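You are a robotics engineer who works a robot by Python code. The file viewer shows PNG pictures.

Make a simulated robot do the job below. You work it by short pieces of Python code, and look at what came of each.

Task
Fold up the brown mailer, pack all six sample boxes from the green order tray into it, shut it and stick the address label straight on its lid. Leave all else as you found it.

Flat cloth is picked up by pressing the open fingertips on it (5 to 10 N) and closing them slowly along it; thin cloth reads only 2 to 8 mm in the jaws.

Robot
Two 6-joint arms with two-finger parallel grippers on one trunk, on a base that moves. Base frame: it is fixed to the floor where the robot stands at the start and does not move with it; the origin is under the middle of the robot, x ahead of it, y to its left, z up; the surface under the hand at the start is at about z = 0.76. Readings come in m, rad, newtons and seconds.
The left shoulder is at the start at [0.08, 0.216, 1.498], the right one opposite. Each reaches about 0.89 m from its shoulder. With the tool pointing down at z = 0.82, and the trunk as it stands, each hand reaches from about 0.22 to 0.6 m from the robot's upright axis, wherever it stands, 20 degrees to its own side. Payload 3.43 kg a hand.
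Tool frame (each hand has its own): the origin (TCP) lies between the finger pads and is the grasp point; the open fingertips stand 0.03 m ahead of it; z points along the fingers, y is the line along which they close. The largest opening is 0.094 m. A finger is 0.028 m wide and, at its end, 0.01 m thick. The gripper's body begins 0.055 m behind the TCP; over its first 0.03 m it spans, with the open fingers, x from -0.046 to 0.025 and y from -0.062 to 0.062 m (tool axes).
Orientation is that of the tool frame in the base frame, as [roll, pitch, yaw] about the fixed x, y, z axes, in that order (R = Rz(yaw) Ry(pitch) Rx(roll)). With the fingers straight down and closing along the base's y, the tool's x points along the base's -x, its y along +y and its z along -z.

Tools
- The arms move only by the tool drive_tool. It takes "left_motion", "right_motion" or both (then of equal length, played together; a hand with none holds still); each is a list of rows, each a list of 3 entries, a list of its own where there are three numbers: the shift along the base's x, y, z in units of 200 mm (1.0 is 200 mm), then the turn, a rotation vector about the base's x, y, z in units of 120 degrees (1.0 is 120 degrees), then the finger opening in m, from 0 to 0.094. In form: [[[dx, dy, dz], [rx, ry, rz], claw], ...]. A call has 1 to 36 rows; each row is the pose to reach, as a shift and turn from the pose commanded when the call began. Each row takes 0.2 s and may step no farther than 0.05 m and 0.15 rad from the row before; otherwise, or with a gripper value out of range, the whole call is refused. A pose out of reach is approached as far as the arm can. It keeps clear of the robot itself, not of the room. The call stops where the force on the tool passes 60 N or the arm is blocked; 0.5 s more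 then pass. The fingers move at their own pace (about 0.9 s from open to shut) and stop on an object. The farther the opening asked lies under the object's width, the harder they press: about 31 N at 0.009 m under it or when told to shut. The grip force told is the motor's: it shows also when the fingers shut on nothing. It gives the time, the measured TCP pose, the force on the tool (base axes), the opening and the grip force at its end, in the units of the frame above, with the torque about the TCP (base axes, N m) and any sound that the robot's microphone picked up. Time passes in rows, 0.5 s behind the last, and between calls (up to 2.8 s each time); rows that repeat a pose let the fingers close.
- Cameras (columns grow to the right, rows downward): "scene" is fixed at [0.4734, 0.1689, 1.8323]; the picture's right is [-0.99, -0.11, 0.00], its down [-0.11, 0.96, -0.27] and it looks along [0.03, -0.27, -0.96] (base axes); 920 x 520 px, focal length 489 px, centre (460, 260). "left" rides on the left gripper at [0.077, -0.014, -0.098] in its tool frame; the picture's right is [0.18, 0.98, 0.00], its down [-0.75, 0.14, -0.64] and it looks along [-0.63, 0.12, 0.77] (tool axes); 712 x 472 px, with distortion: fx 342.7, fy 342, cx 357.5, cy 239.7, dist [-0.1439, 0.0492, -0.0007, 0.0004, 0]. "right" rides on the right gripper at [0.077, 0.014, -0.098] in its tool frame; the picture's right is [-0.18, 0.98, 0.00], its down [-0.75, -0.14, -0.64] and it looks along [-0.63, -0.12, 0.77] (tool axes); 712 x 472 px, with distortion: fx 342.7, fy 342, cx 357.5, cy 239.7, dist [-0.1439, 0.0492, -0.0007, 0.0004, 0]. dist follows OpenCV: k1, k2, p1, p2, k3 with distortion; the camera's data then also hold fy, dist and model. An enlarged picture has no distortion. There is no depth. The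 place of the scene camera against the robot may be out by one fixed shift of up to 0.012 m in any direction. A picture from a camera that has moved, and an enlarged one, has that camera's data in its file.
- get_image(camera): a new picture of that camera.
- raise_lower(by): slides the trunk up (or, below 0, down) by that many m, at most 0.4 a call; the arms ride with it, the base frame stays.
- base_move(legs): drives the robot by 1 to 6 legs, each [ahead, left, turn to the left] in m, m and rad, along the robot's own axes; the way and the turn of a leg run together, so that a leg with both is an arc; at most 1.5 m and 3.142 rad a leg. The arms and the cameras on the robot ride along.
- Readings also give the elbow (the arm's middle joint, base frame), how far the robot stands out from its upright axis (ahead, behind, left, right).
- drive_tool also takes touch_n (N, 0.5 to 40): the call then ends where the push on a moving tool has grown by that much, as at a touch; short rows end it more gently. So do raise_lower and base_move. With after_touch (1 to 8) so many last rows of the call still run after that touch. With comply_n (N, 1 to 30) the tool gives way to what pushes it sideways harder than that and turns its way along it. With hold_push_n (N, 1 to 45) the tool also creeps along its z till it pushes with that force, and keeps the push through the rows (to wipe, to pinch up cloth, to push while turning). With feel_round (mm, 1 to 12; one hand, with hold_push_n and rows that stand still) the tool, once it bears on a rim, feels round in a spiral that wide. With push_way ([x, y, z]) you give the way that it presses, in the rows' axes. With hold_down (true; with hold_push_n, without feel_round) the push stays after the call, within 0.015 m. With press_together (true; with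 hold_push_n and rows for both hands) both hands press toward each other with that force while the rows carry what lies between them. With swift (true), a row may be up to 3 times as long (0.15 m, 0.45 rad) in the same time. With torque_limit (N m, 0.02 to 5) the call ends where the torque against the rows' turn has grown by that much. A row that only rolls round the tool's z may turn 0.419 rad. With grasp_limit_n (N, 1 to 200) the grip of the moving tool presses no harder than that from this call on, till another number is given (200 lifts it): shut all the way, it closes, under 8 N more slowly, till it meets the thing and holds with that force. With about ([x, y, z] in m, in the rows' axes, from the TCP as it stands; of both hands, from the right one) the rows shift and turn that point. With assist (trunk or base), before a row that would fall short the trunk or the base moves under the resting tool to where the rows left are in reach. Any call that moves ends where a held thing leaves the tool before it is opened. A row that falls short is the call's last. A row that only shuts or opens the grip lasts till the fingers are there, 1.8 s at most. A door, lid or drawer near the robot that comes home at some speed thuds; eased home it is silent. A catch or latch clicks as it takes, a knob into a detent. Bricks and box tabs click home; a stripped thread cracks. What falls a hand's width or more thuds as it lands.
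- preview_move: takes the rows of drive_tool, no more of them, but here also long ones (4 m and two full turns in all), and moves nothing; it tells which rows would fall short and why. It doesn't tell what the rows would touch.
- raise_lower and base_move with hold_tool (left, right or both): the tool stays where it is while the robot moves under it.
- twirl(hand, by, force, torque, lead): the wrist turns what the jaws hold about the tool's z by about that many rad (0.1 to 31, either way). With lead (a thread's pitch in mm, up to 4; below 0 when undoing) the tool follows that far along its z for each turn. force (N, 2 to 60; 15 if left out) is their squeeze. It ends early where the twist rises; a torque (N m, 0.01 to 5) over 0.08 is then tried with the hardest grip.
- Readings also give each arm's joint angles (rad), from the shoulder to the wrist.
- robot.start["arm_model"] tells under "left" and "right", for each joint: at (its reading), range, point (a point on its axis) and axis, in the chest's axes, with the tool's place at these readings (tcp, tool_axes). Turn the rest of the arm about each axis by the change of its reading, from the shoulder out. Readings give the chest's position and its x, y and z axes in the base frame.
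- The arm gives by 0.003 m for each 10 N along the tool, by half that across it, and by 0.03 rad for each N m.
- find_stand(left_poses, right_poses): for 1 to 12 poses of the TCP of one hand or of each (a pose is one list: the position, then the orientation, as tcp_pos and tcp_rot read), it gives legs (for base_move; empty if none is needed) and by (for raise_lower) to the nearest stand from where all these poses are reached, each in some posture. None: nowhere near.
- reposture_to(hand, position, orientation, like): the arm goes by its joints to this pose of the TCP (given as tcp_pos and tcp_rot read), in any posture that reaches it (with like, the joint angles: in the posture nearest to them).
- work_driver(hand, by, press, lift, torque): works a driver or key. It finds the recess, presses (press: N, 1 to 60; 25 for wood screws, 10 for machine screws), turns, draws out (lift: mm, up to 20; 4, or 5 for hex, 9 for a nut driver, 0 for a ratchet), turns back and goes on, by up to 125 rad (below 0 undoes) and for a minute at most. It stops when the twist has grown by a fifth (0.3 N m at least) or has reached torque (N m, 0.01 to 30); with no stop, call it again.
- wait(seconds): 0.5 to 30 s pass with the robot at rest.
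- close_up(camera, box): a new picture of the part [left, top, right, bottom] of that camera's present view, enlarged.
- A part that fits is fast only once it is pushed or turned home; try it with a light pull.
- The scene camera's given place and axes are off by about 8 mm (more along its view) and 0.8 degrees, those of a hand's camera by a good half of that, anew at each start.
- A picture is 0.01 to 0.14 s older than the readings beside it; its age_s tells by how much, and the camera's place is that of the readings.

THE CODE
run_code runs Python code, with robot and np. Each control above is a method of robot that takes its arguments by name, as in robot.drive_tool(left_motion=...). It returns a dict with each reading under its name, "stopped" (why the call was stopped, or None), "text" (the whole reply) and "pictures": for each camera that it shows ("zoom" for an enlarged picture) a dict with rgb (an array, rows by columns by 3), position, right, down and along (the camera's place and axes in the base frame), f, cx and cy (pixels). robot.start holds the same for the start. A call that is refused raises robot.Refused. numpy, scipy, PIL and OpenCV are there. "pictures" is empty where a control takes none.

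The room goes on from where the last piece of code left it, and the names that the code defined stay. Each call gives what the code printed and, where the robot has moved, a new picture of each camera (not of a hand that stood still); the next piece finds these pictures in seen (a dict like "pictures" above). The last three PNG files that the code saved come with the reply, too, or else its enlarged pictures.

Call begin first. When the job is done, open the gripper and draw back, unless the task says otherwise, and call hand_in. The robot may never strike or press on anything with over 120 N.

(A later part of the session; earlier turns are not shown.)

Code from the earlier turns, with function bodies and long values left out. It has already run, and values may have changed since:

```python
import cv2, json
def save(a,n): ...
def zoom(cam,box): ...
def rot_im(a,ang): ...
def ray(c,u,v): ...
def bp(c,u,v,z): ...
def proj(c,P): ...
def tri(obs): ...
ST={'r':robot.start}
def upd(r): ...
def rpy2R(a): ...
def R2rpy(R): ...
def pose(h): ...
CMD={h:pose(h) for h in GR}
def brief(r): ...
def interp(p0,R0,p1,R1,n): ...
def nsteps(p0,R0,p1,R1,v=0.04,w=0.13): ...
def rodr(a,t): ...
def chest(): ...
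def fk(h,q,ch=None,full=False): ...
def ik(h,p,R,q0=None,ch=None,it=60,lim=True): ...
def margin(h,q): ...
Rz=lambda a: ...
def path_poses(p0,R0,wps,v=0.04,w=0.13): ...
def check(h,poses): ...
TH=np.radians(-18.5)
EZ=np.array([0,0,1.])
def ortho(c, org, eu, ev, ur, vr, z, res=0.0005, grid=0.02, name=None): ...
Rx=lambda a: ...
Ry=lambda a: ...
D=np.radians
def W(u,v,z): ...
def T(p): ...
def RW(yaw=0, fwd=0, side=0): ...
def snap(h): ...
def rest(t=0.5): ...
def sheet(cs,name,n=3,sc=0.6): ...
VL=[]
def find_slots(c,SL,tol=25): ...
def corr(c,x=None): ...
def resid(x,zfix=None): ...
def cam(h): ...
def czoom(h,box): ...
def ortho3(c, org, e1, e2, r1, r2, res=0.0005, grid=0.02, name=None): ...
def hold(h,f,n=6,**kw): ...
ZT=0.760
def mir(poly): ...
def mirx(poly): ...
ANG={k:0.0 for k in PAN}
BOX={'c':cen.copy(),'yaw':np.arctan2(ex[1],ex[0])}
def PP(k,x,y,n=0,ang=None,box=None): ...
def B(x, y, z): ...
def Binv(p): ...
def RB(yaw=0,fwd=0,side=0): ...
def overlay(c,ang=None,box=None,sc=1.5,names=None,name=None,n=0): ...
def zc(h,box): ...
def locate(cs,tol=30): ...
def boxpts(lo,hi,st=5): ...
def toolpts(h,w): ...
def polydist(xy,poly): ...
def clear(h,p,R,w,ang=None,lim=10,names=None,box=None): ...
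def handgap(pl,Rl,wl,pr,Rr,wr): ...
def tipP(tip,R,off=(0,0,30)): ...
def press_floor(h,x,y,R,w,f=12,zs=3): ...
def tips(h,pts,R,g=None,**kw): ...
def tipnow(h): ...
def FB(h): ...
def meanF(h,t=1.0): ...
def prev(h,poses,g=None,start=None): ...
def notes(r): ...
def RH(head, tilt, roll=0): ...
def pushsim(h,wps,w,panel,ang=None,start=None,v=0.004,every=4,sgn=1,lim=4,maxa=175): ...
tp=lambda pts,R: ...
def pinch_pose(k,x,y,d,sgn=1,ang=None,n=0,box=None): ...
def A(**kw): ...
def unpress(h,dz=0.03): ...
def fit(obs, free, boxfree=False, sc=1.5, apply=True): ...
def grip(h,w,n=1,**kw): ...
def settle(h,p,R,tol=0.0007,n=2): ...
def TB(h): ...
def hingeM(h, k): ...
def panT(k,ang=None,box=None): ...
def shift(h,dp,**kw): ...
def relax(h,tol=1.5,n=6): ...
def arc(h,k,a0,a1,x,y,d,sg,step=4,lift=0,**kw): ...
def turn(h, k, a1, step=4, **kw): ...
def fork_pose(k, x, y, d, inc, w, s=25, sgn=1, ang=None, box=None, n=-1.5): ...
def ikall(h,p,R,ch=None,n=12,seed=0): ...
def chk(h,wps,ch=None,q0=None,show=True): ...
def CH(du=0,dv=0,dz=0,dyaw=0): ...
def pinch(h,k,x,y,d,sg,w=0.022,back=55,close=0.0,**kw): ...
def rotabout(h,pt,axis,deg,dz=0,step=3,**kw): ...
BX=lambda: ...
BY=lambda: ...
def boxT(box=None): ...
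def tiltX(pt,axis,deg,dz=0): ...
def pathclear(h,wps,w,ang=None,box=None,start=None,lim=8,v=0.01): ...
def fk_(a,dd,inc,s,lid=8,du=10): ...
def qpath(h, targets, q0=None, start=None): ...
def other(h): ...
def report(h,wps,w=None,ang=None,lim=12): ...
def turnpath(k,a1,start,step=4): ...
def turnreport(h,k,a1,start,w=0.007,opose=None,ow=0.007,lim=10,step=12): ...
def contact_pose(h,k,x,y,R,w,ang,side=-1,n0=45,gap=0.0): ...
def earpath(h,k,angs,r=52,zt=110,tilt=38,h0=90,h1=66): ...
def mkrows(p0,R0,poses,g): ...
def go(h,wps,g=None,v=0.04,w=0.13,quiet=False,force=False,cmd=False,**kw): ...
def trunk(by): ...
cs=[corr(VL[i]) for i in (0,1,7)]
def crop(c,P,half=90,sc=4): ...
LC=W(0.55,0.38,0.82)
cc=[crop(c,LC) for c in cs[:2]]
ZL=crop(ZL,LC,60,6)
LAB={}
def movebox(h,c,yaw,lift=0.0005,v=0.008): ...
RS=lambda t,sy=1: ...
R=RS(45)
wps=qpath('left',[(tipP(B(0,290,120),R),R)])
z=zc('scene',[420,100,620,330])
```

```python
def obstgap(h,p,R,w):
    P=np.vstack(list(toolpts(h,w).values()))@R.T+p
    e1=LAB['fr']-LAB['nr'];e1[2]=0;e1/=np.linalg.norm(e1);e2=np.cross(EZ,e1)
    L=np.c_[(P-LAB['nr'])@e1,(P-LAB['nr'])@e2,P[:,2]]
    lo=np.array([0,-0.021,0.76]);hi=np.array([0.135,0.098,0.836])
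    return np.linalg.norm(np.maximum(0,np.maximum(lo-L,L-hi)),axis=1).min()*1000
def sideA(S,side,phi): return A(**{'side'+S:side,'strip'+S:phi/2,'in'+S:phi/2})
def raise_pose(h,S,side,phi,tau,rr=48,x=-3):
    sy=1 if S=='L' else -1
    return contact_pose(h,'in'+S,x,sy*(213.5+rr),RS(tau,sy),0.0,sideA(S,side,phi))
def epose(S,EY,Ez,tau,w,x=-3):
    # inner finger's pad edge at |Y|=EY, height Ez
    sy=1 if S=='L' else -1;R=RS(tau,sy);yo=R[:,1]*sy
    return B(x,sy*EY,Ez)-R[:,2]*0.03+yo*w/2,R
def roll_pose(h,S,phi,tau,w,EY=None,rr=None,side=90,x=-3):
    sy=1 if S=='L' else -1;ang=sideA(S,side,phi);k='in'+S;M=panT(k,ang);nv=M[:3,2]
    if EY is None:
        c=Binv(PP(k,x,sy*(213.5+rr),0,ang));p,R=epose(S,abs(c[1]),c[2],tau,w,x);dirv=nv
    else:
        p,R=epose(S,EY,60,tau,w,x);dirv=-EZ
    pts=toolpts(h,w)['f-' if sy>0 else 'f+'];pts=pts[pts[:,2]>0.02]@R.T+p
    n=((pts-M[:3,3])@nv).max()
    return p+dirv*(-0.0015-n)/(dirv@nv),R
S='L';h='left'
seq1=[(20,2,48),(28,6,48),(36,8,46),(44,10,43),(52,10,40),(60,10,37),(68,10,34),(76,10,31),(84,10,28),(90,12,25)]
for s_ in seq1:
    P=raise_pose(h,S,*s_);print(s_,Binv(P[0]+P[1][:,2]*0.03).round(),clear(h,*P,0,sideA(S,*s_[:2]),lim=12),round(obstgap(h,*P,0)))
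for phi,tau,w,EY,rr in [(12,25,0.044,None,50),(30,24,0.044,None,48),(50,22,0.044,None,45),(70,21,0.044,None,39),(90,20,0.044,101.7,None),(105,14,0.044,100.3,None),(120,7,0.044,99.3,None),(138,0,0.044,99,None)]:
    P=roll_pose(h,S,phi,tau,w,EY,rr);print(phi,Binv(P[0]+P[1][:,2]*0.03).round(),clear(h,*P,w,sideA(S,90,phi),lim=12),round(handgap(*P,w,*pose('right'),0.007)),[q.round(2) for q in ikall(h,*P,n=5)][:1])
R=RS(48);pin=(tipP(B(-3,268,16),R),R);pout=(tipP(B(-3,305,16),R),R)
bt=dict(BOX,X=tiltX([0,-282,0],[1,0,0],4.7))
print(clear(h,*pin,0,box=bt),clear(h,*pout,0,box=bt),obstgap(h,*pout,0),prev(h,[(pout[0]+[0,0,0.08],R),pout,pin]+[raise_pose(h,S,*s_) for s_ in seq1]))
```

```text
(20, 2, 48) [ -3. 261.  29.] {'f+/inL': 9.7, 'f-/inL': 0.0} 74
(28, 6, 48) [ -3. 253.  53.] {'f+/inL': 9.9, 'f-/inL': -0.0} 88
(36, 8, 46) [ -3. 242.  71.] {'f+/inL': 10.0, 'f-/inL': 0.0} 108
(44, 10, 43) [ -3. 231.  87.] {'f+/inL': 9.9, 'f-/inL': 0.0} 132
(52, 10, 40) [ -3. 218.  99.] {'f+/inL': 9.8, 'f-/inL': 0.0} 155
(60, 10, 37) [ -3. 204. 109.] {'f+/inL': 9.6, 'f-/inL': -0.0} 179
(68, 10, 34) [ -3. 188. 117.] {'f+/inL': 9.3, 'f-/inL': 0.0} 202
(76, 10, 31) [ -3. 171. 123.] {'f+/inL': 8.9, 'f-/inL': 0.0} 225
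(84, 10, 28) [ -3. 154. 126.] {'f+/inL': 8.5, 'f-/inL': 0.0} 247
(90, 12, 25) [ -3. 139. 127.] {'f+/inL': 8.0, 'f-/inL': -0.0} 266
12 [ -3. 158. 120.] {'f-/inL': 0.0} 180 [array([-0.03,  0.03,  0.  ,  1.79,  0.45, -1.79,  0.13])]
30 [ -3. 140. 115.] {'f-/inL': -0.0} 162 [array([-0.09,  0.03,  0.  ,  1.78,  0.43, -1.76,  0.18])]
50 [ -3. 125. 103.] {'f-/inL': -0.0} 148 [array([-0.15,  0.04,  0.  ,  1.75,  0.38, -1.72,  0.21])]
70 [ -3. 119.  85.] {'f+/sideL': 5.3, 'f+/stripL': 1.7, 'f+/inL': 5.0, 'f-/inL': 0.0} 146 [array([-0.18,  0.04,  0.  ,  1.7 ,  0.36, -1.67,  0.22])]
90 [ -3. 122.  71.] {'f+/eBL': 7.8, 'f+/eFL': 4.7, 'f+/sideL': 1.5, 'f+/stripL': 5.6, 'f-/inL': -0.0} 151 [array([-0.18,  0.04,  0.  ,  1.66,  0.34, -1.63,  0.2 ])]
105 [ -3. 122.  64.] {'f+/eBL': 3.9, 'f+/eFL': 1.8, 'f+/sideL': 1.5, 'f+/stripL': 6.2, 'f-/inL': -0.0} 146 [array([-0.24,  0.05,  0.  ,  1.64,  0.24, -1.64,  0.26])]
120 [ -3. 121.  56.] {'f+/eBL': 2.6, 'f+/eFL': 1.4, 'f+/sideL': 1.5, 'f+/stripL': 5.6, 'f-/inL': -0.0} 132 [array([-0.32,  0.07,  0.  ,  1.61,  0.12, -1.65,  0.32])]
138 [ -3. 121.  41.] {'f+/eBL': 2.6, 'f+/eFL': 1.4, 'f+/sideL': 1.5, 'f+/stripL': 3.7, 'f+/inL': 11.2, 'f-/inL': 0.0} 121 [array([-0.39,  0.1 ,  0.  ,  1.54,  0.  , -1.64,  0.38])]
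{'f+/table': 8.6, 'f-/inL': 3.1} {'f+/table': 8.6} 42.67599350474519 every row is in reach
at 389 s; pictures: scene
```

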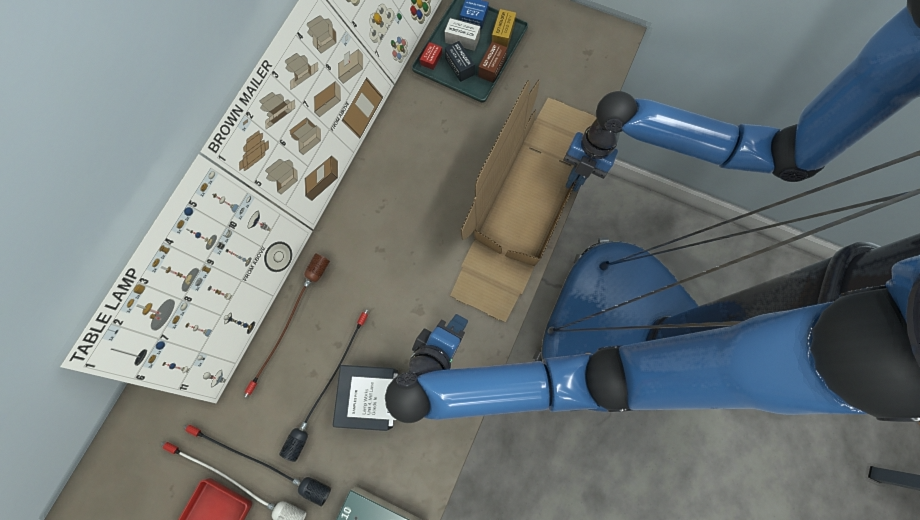

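```python
go(h,[(pout[0]+[0,0,0.06],R),pout],v=0.025,quiet=True);settle(h,*pout)
rotabout('right',B(0,-282,0),BX(),5.0,step=1.0)
bt=dict(BOX,X=tiltX([0,-282,0],[1,0,0],5))
overlay(cam('left'),box=bt,name='a.png');
```

```text
F [ 0.4  0.1 -0.1] T [-0.16  0.01  0.01]
at 394 s; pictures: scene, right, left, a.png
```

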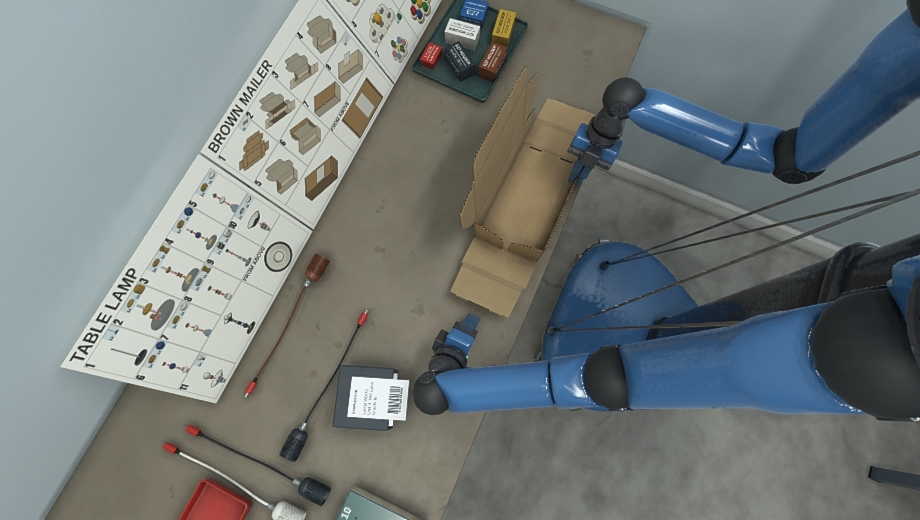

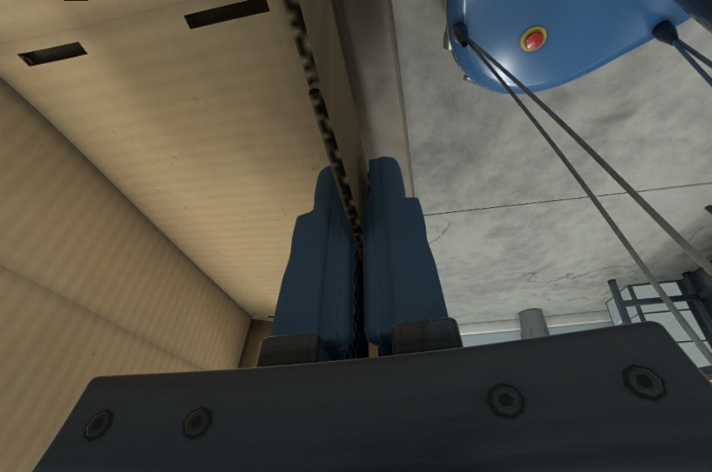

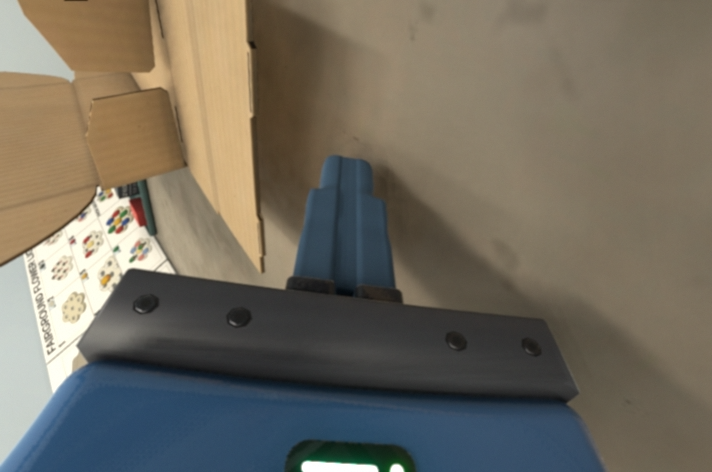

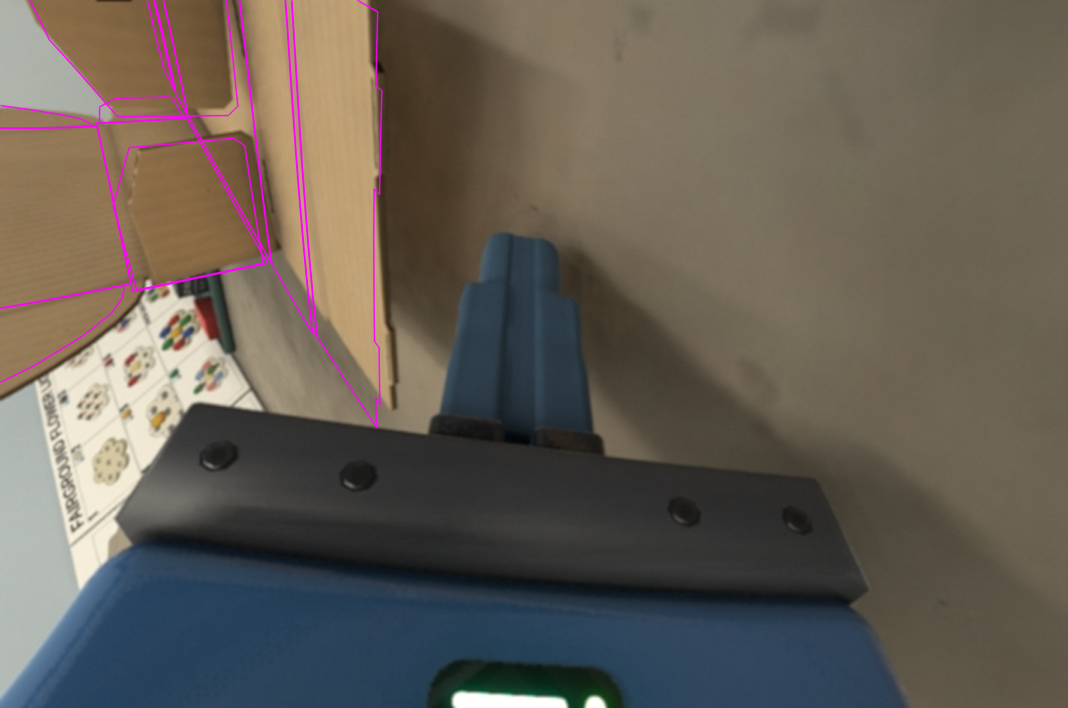

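```python
go(h,[(tipP(B(-3,300,12),R),R),(tipP(B(-3,269,12),R),R)],v=0.008,quiet=True);CMD[h]=pose(h);print(meanF(h,0.6))
rotabout('right',B(0,-282,0),BX(),-5.0,step=0.8);print(FB(h))
overlay(cam('left'),sideA(S,14,4),name='a.png')
go(h,[raise_pose(h,S,*s_) for s_ in seq1[:6]],v=0.006,w=0.04,cmd=True,quiet=True);print(meanF(h,0.6),FB('right'),TB('right'))
aa=sideA(S,60,10)
overlay(cam('left'),aa,name='b.png');overlay(zc('scene',[420,100,620,330]),aa,name='c.png');
```

```text
[0.2337 0.2785 0.01  ]
F [-0.2 -0.2  0.9] T [ 0.07 -0.02 -0.03]
[ 0.2627 -0.1863 -0.39  ]
[-0.0956  0.664  -0.7   ] [-0.1421 -0.2057  0.93  ] [ 0.1581  0.0002 -0.1   ]
at 404 s; pictures: scene, right, left, a.png, b.png, c.png
```

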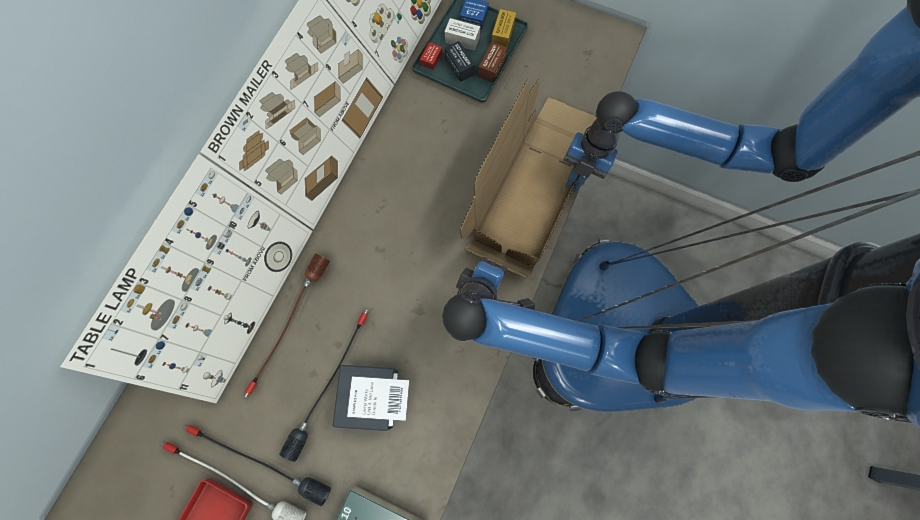

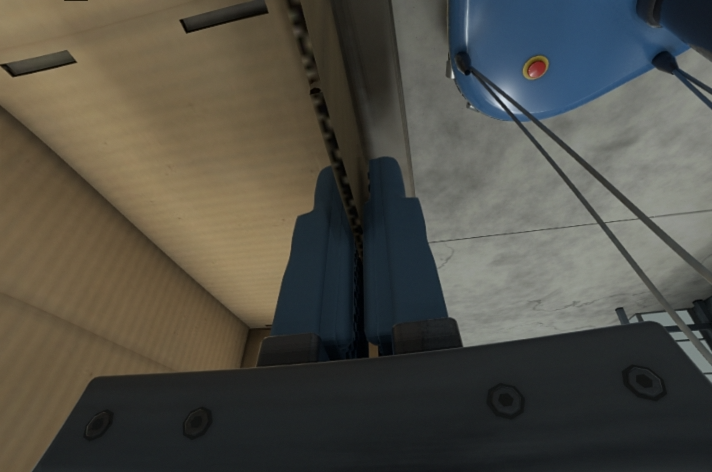

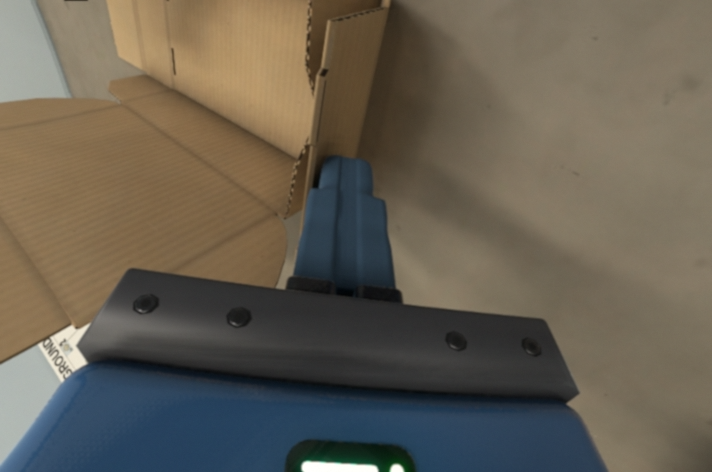

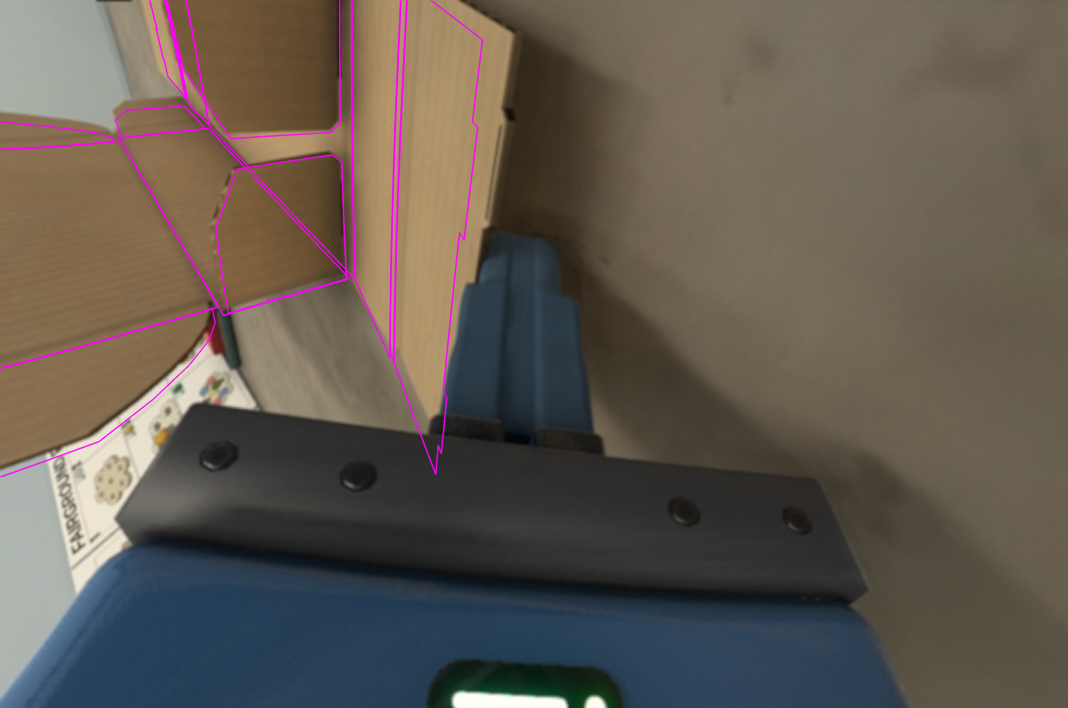

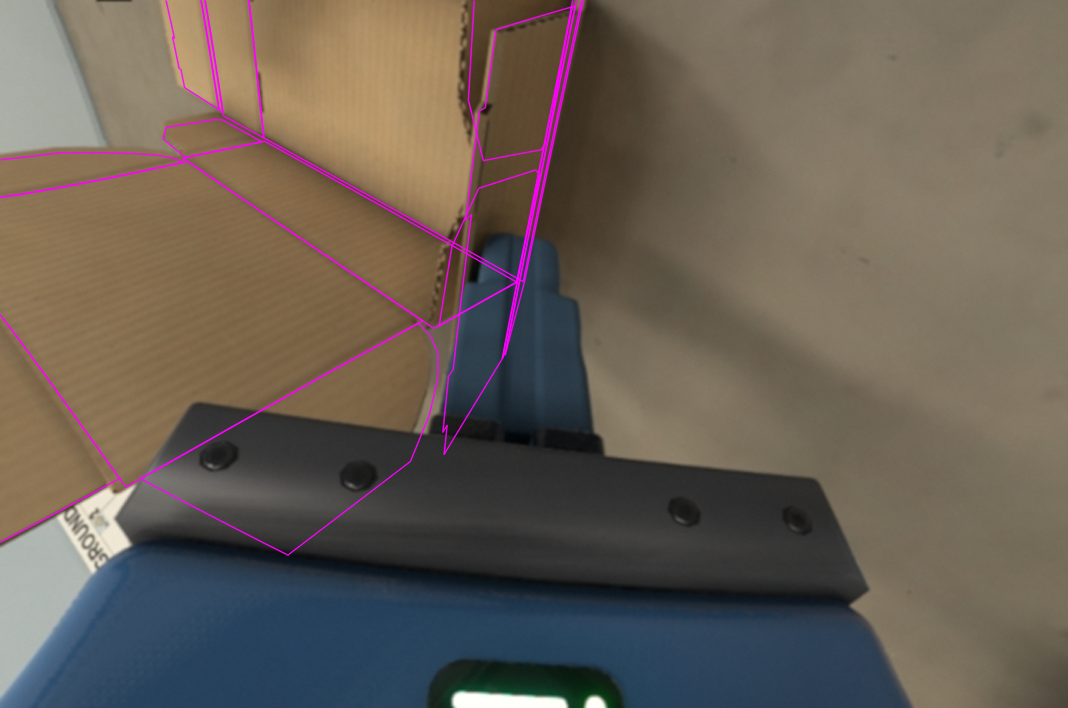

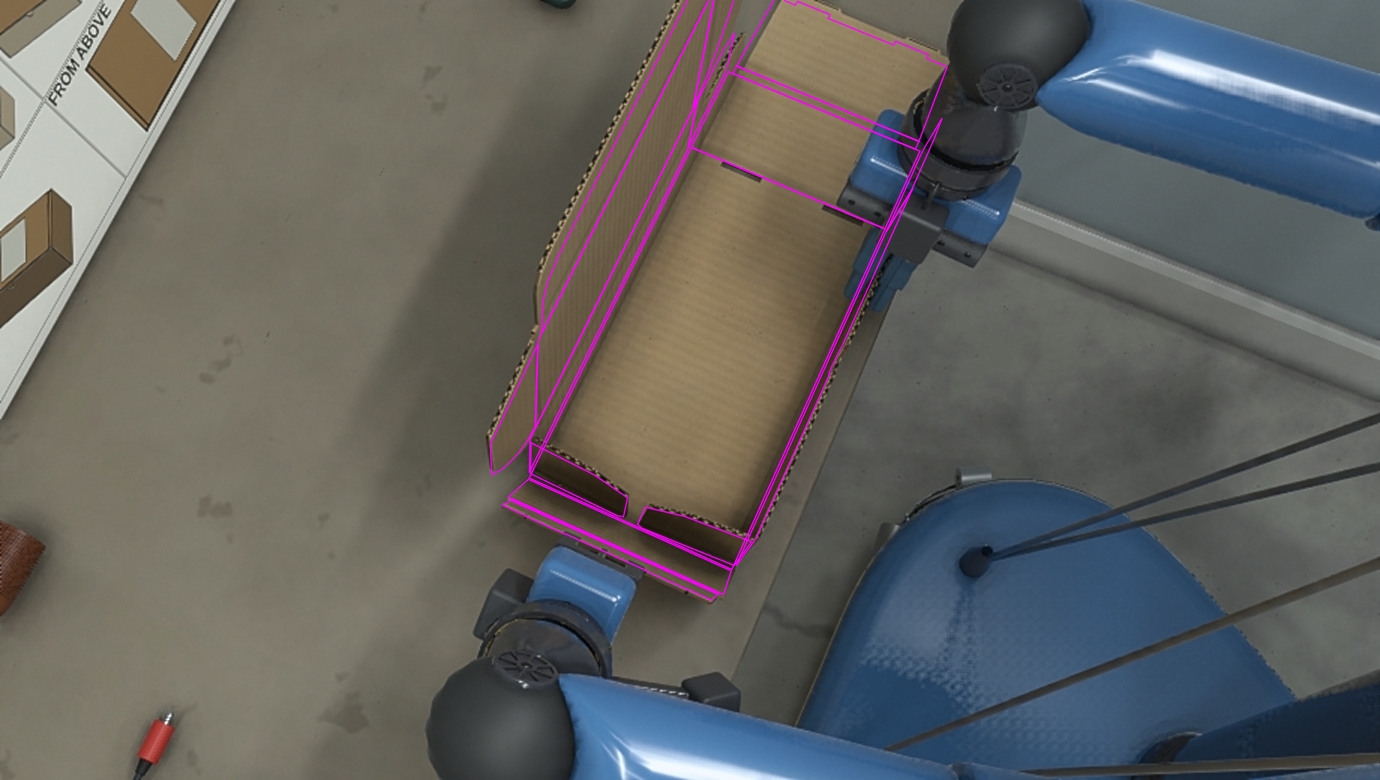

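```python
w=0.044
wps=[roll_pose(h,S,10,37,w,rr=48,side=60)]
go(h,wps,g=w,v=0.007,cmd=True,quiet=True)
wps=[roll_pose(h,S,10,t,w,rr=48,side=s_) for s_,t in ((68,34),(76,31),(84,28),(90,25))]+[roll_pose(h,S,ph,t,w,rr=rr) for ph,t,rr in ((20,25,48),(30,24,48),(40,23,47),(50,22,44))]
go(h,wps,v=0.005,w=0.04,cmd=True,quiet=True);print(meanF(h,1),FB('right'),TB('right'))
aa=sideA(S,90,50)
overlay(cam('left'),aa,name='b.png');overlay(zc('scene',[420,100,620,330]),aa,name='c.png');
```

```text
[-1.3759  0.2356  2.98  ] [ 0.2065 -0.8694 -0.45  ] [-0.1075 -0.0254 -0.15  ]
at 412 s; pictures: scene, left, b.png, c.png
```

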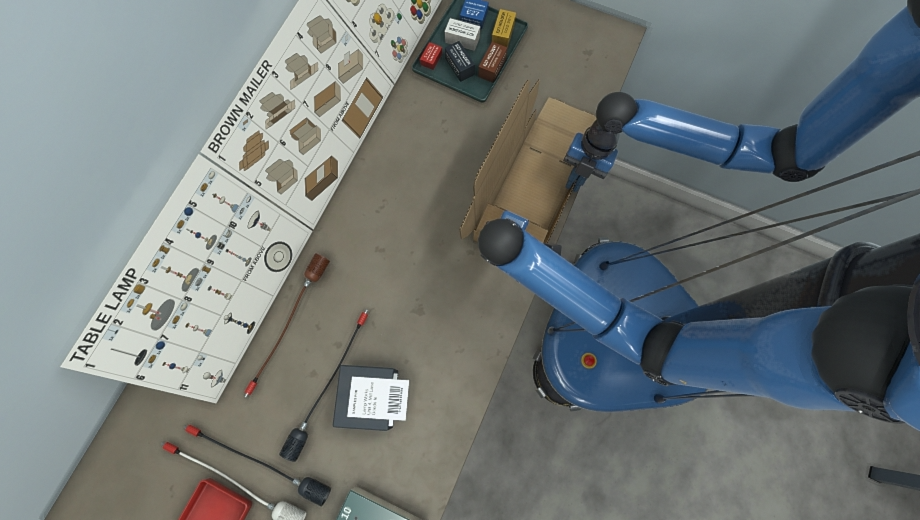

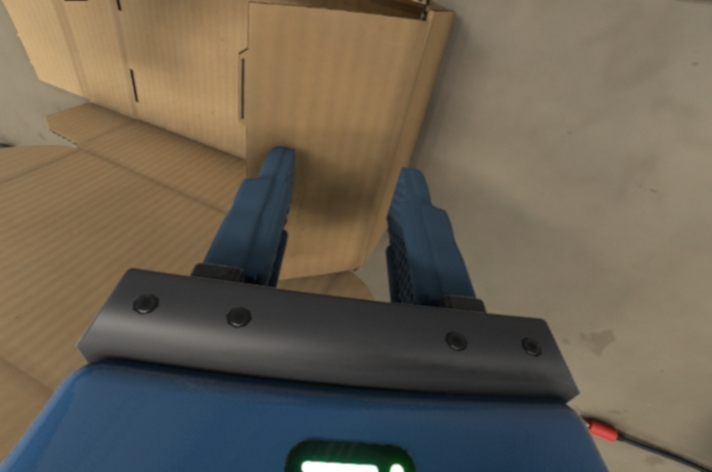

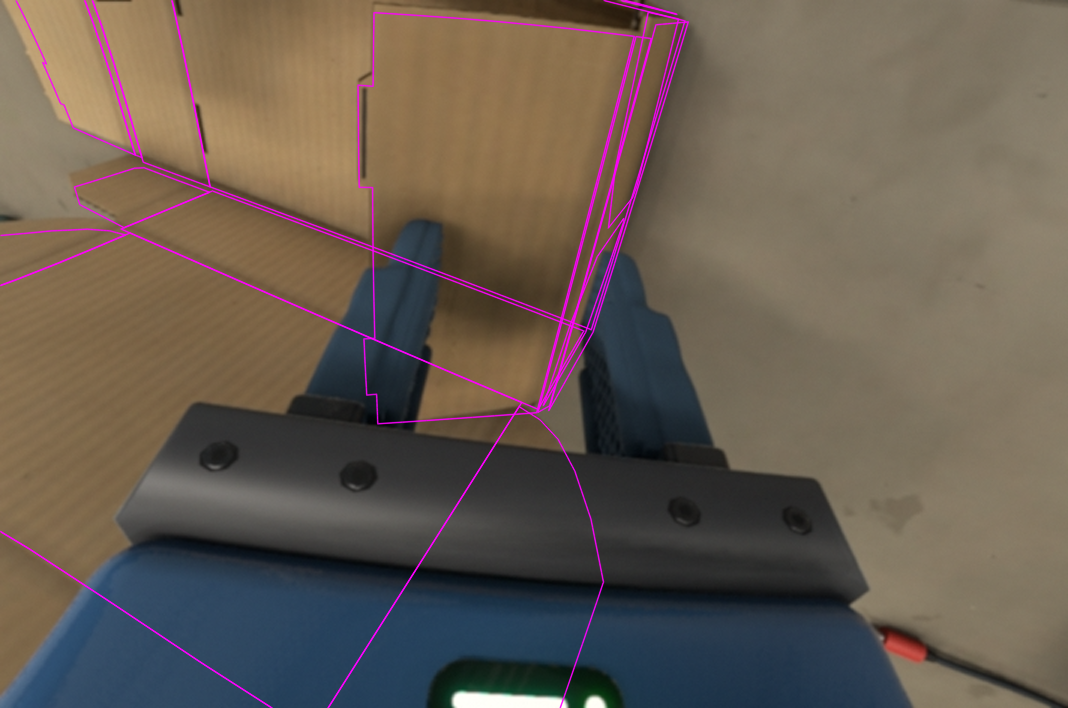

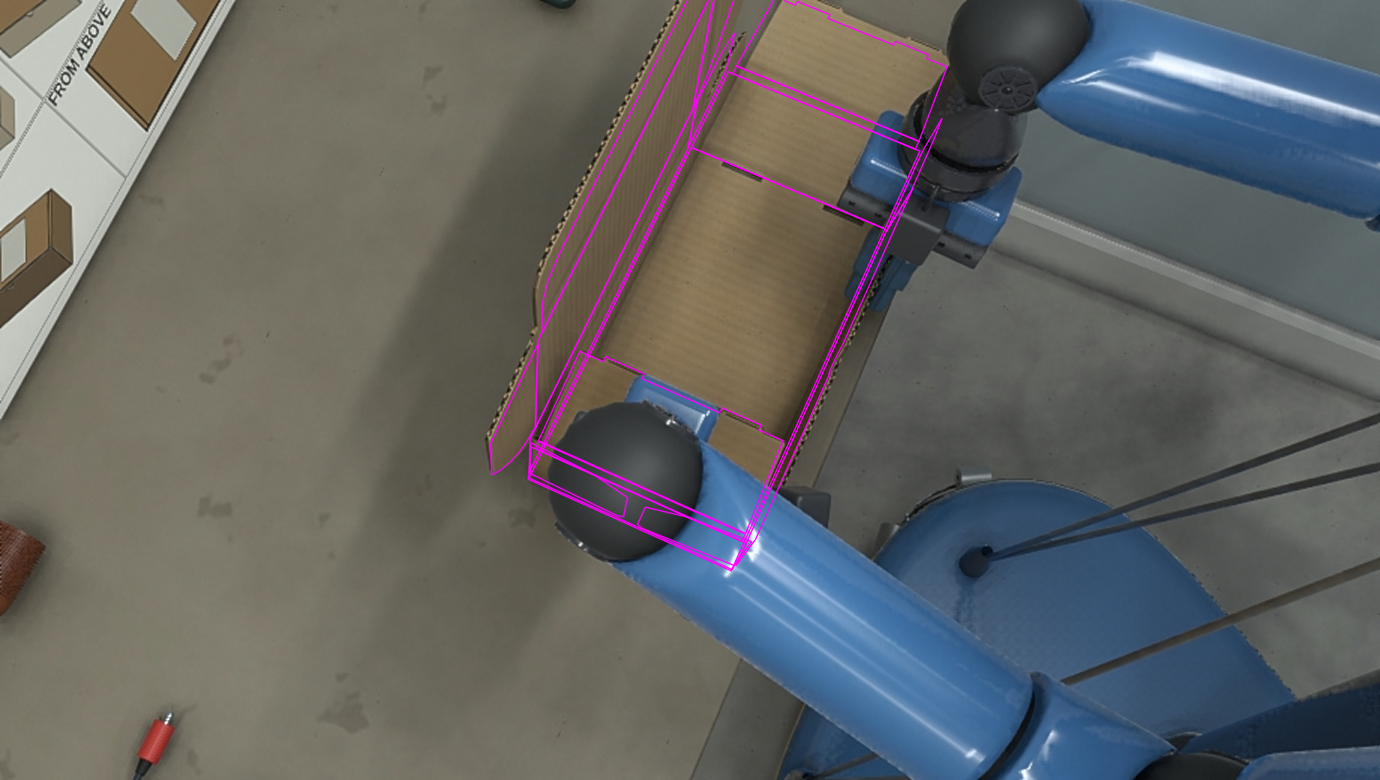

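```python
wps=[roll_pose(h,S,60,22,w,rr=39),roll_pose(h,S,70,21,w,rr=34),roll_pose(h,S,80,20,w,EY=102.7),roll_pose(h,S,90,20,w,EY=102),roll_pose(h,S,100,17,w,EY=101)]
print([Binv(p+R[:,2]*0.03).round() for p,R in wps])
go(h,wps,v=0.004,w=0.04,cmd=True,quiet=True);print(meanF(h,1),FB('right'),TB('right'),tipnow(h))
aa=sideA(S,90,100)
overlay(cam('left'),aa,name='b.png');z=zc('left',[200,0,560,240]);save(z['rgb'],'a.png')
```

```text
[array([ -3., 124.,  92.]), array([ -3., 124.,  83.]), array([ -3., 123.,  77.]), array([ -3., 123.,  71.]), array([ -3., 122.,  66.])]
[ 0.2951 -0.9136  2.48  ] [-0.0096  0.0917  0.22  ] [-0.0727 -0.0349 -0.07  ] [ -3.1886 122.1631  68.1632]
at 415 s; pictures: scene, left, b.png, a.png
```

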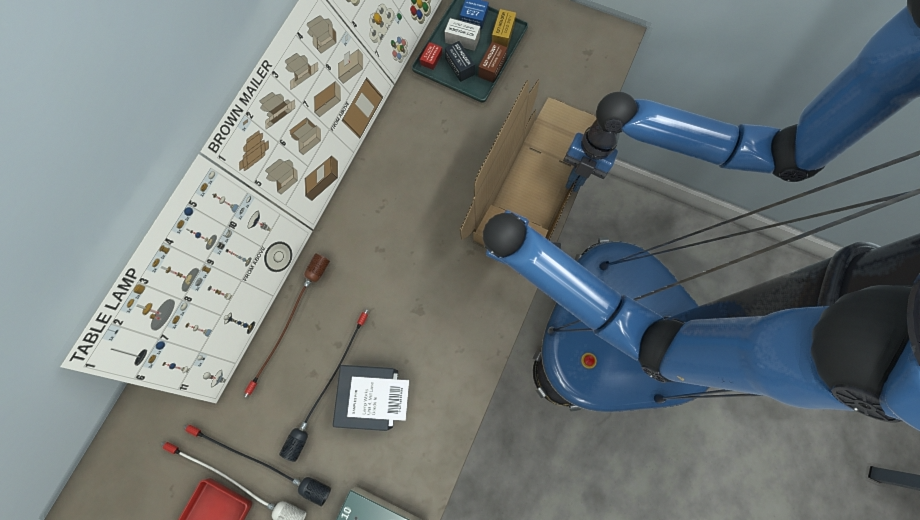

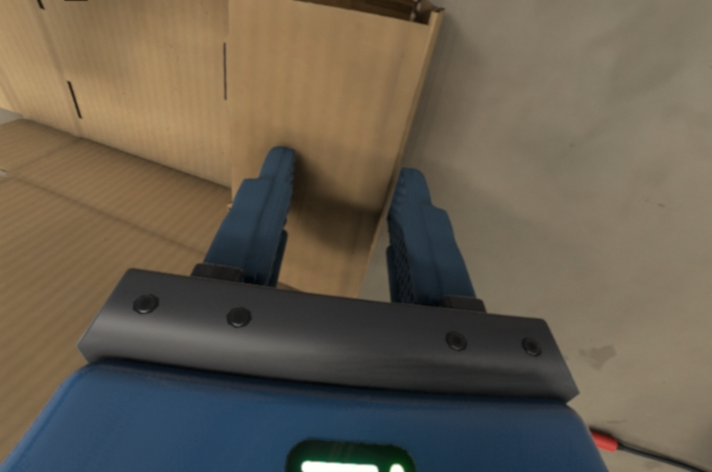

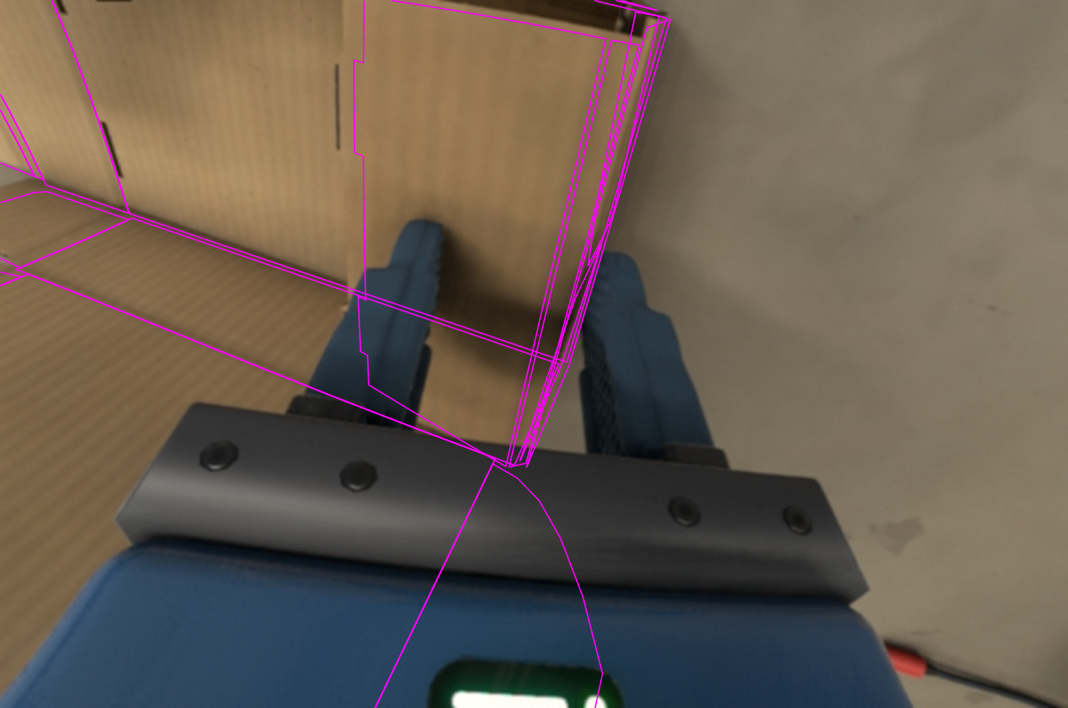

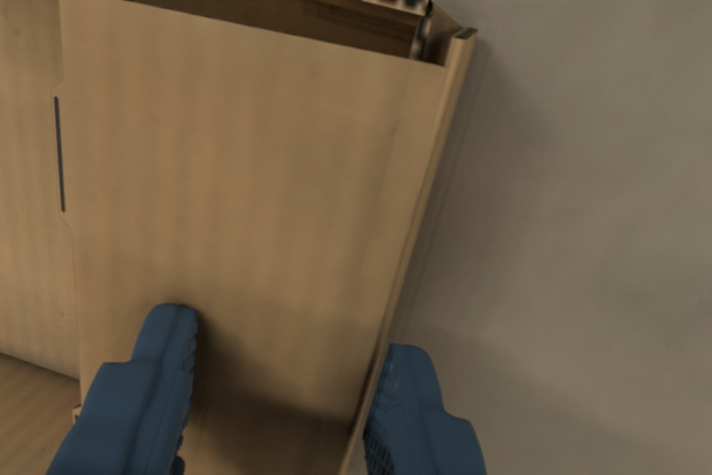

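```python
def sideA(S,side,phi): return A(**{'side'+S:side,'strip'+S:min(90,phi*0.85),'in'+S:phi-min(90,phi*0.85)})
wps=[roll_pose(h,S,ph,t,w,EY=EY) for ph,t,EY in ((110,13,100.1),(120,8,99.2),(130,3,98.6),(140,0,98.5))]
print([Binv(p+R[:,2]*0.03).round() for p,R in wps])
go(h,wps,v=0.003,w=0.04,cmd=True,quiet=True);print(meanF(h,1),FB('right'),TB('right'),tipnow(h))
aa=sideA(S,90,140)
overlay(cam('left'),aa,name='b.png');z=zc('left',[200,0,560,240]);save(z['rgb'],'a.png')
```

```text
[array([ -3., 122.,  58.]), array([ -3., 121.,  53.]), array([ -3., 121.,  46.]), array([ -3., 121.,  36.])]
[ 0.2634 -0.8504  2.86  ] [-0.0511  0.4047 -0.28  ] [ 0.0633 -0.0316 -0.01  ] [ -1.4239 121.5457  38.2005]
at 419 s; pictures: scene, left, b.png, a.png
```

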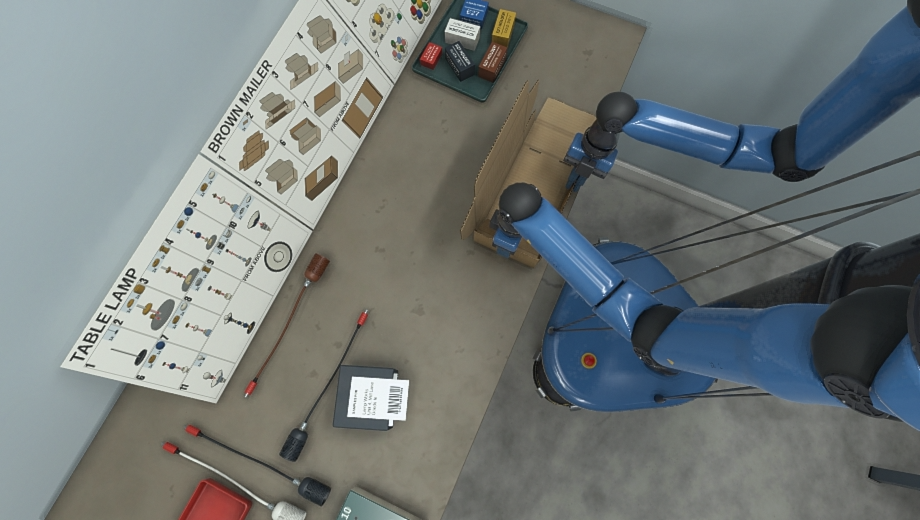

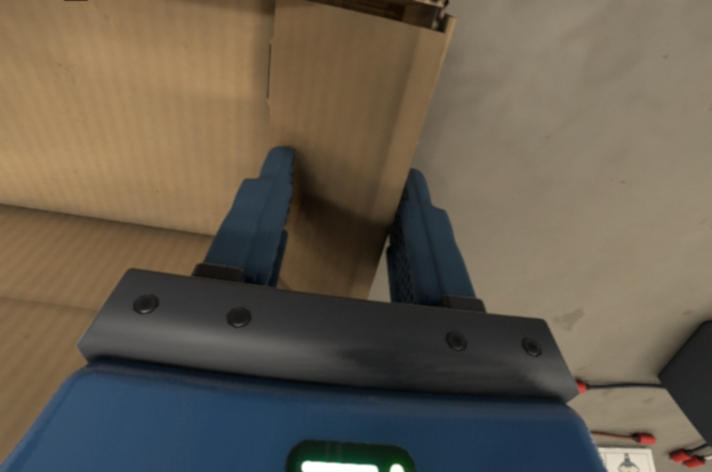

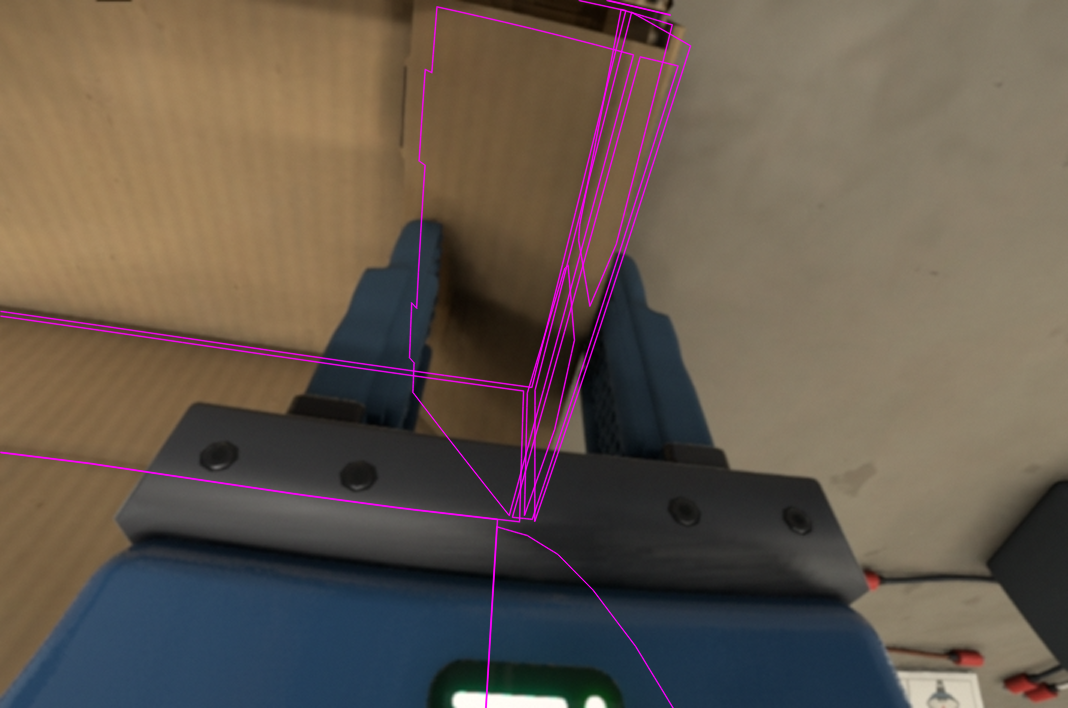

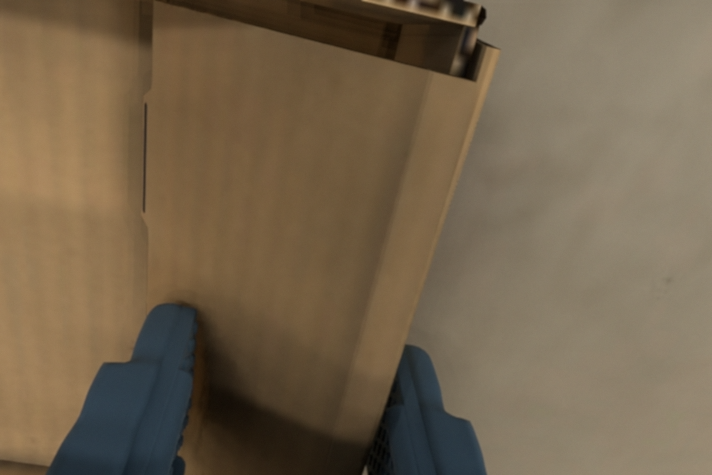

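```python
def squeeze_step(h,S,w,outer,z):
    sy=1 if S=='L' else -1;R=RS(0)
    go(h,[(tipP(B(-3,sy*(outer-w*500),z),R),R)],v=0.003,cmd=True,quiet=True)
    r=grip(h,w);rest(0.5);notes(ST['r']);print(w,'meas',ST['r'][h+'_gripper_width'],'gf',ST['r'][h+'_grasp_force'],FB(h).round(1),tipnow(h).round(1),FB(other(h)).round(1));return r
for w_,o_,z_ in ((0.037,142.5,34),(0.030,142,32),(0.023,142,30)):
    squeeze_step(h,S,w_,o_,z_)
z=zc('left',[200,0,560,240]);save(z['rgb'],'a.png')
r=squeeze_step(h,S,0.017,142,30);print(r['text'])
z=zc('left',[200,0,560,240]);save(z['rgb'],'b.png')
```

```text
0.037 meas 0.0368 gf 0.6 [-0.1 -1.9  1.1] [ -4.4 123.9  35.2] [-0.1  2.1  0.2]
0.03 meas 0.0308 gf 1.5 [-0.7 -0.1  1.2] [ -5.1 126.3  33. ] [-0.4  0.5 -0.2]
0.023 meas 0.0248 gf 4.0 [-0.2 -3.   0.7] [ -3.1 129.6  30.3] [-0.5  3.1  0.7]
0.017 meas 0.0214 gf 15.1 [-1.  -4.8  3. ] [ -1.7 133.1  31.2] [0.6 4.9 0.9]
time: 427.8
left_tcp_pos: [0.4111, -0.1525, 0.8211]
left_tcp_rot: [-3.12, 0.001, 2.821]
left_force: [-2.6, -4.9, 3.2]
left_mean force: [-2.41, -4.76, 3.18]
left_ft_torque: [-0.6, 0.14, 0.05]
left_gripper_width: 0.0214
left_grasp_force: 16.1
left_joint angles: [-0.344, 0.089, 0.0, 1.518, 0.023, -1.6, 0.337]
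left_elbow: [0.1582, 0.047, 1.0533]
right_tcp_pos: [0.2697, -0.328, 0.8237]
right_tcp_rot: [-3.083, 0.257, -1.878]
right_force: [2.7, 4.8, 0.7]
right_mean force: [2.02, 4.46, 0.3]
right_ft_torque: [-0.09, -0.01, 0.14]
right_gripper_width: 0.007
right_grasp_force: 30.9
right_joint angles: [-0.122, -0.22, 0.0, 1.82, 0.25, -1.511, -1.452]
right_elbow: [-0.07, -0.316, 1.0462]
left joints allow a turn about the tool's z of: [3.316, -2.618]
trunk travel left (down, up): [-0.741, 0.099]
robot x, y, heading: [-0.0389, -0.0927, -0.315]
stands out: [0.494, 0.371, 0.352, 0.383]
chest position: [-0.038, -0.091, 1.4104]
chest axes: [[0.9513, -0.3081, 0.0002], [0.3081, 0.9513, -0.0001], [-0.0001, 0.0001, 1.0]]
at 428 s; pictures: scene, left, a.png, b.png
```

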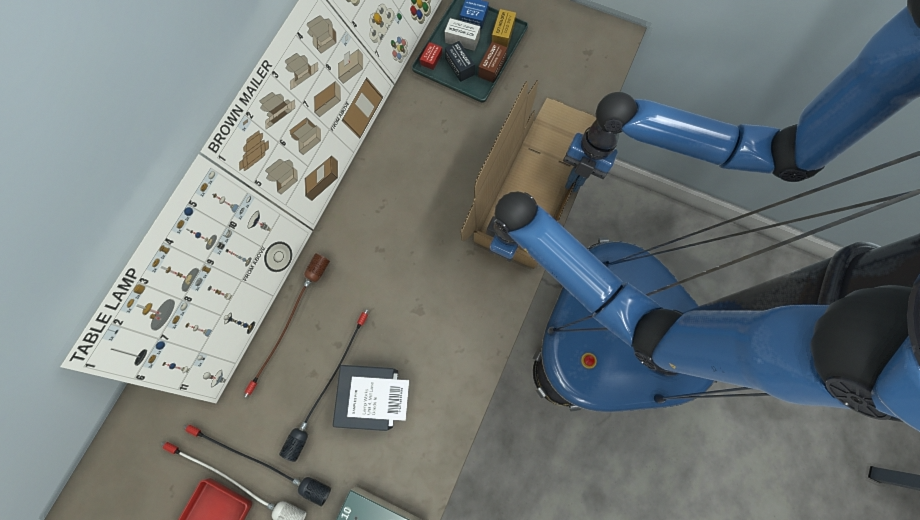

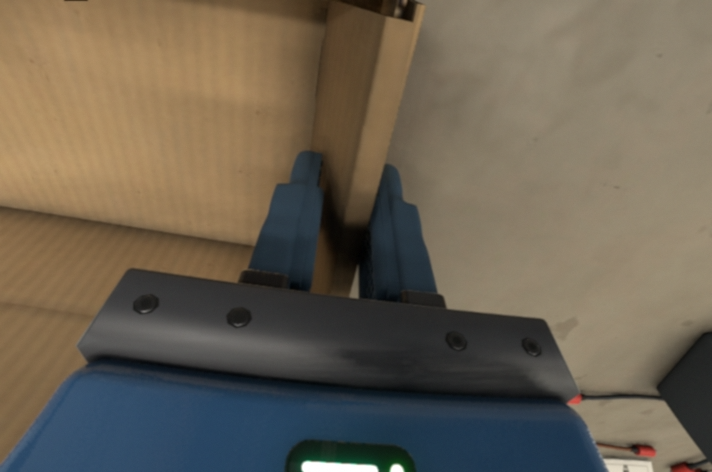

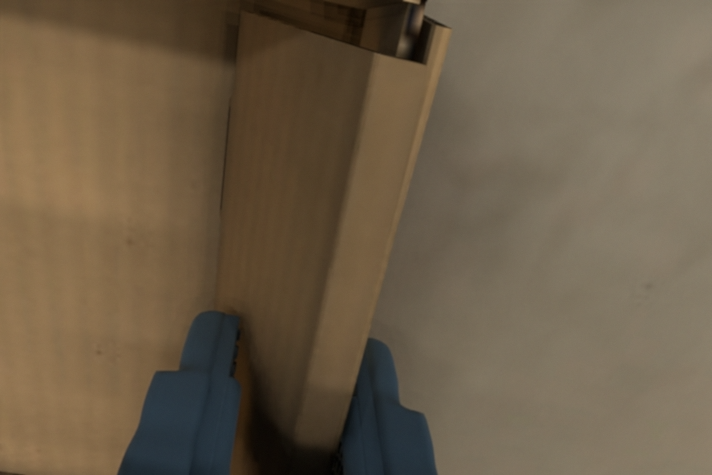

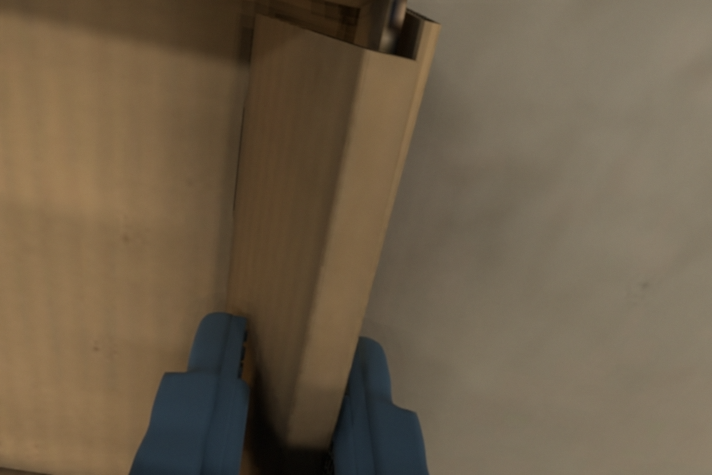

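```python
grip(h,0.026)
squeeze_step(h,S,0.026,143,17)
squeeze_step(h,S,0.019,143,17)
r=squeeze_step(h,S,0.014,142.5,17);print([l for l in r['text'].split('\n') if ':' not in l or 'sound' in l],TB(h))
z=zc('left',[200,0,560,240]);save(z['rgb'],'a.png')
```

```text
0.026 meas 0.0267 gf 2.7 [-0.1 -1.9  5.1] [ -2.4 128.3  18.9] [0.1 2.  0.5]
0.019 meas 0.0232 gf 12.3 [-1.7 -3.7  5.7] [ -2.4 131.6  20.4] [ 1.6  5.  -0.2]
0.014 meas 0.0186 gf 18.2 [-0.4 -6.7  5.7] [ -2.3 133.4  20.5] [1.1 6.1 0.2]
[] [-0.8255  0.1667  0.09  ]
at 436 s; pictures: scene, left, a.png
```

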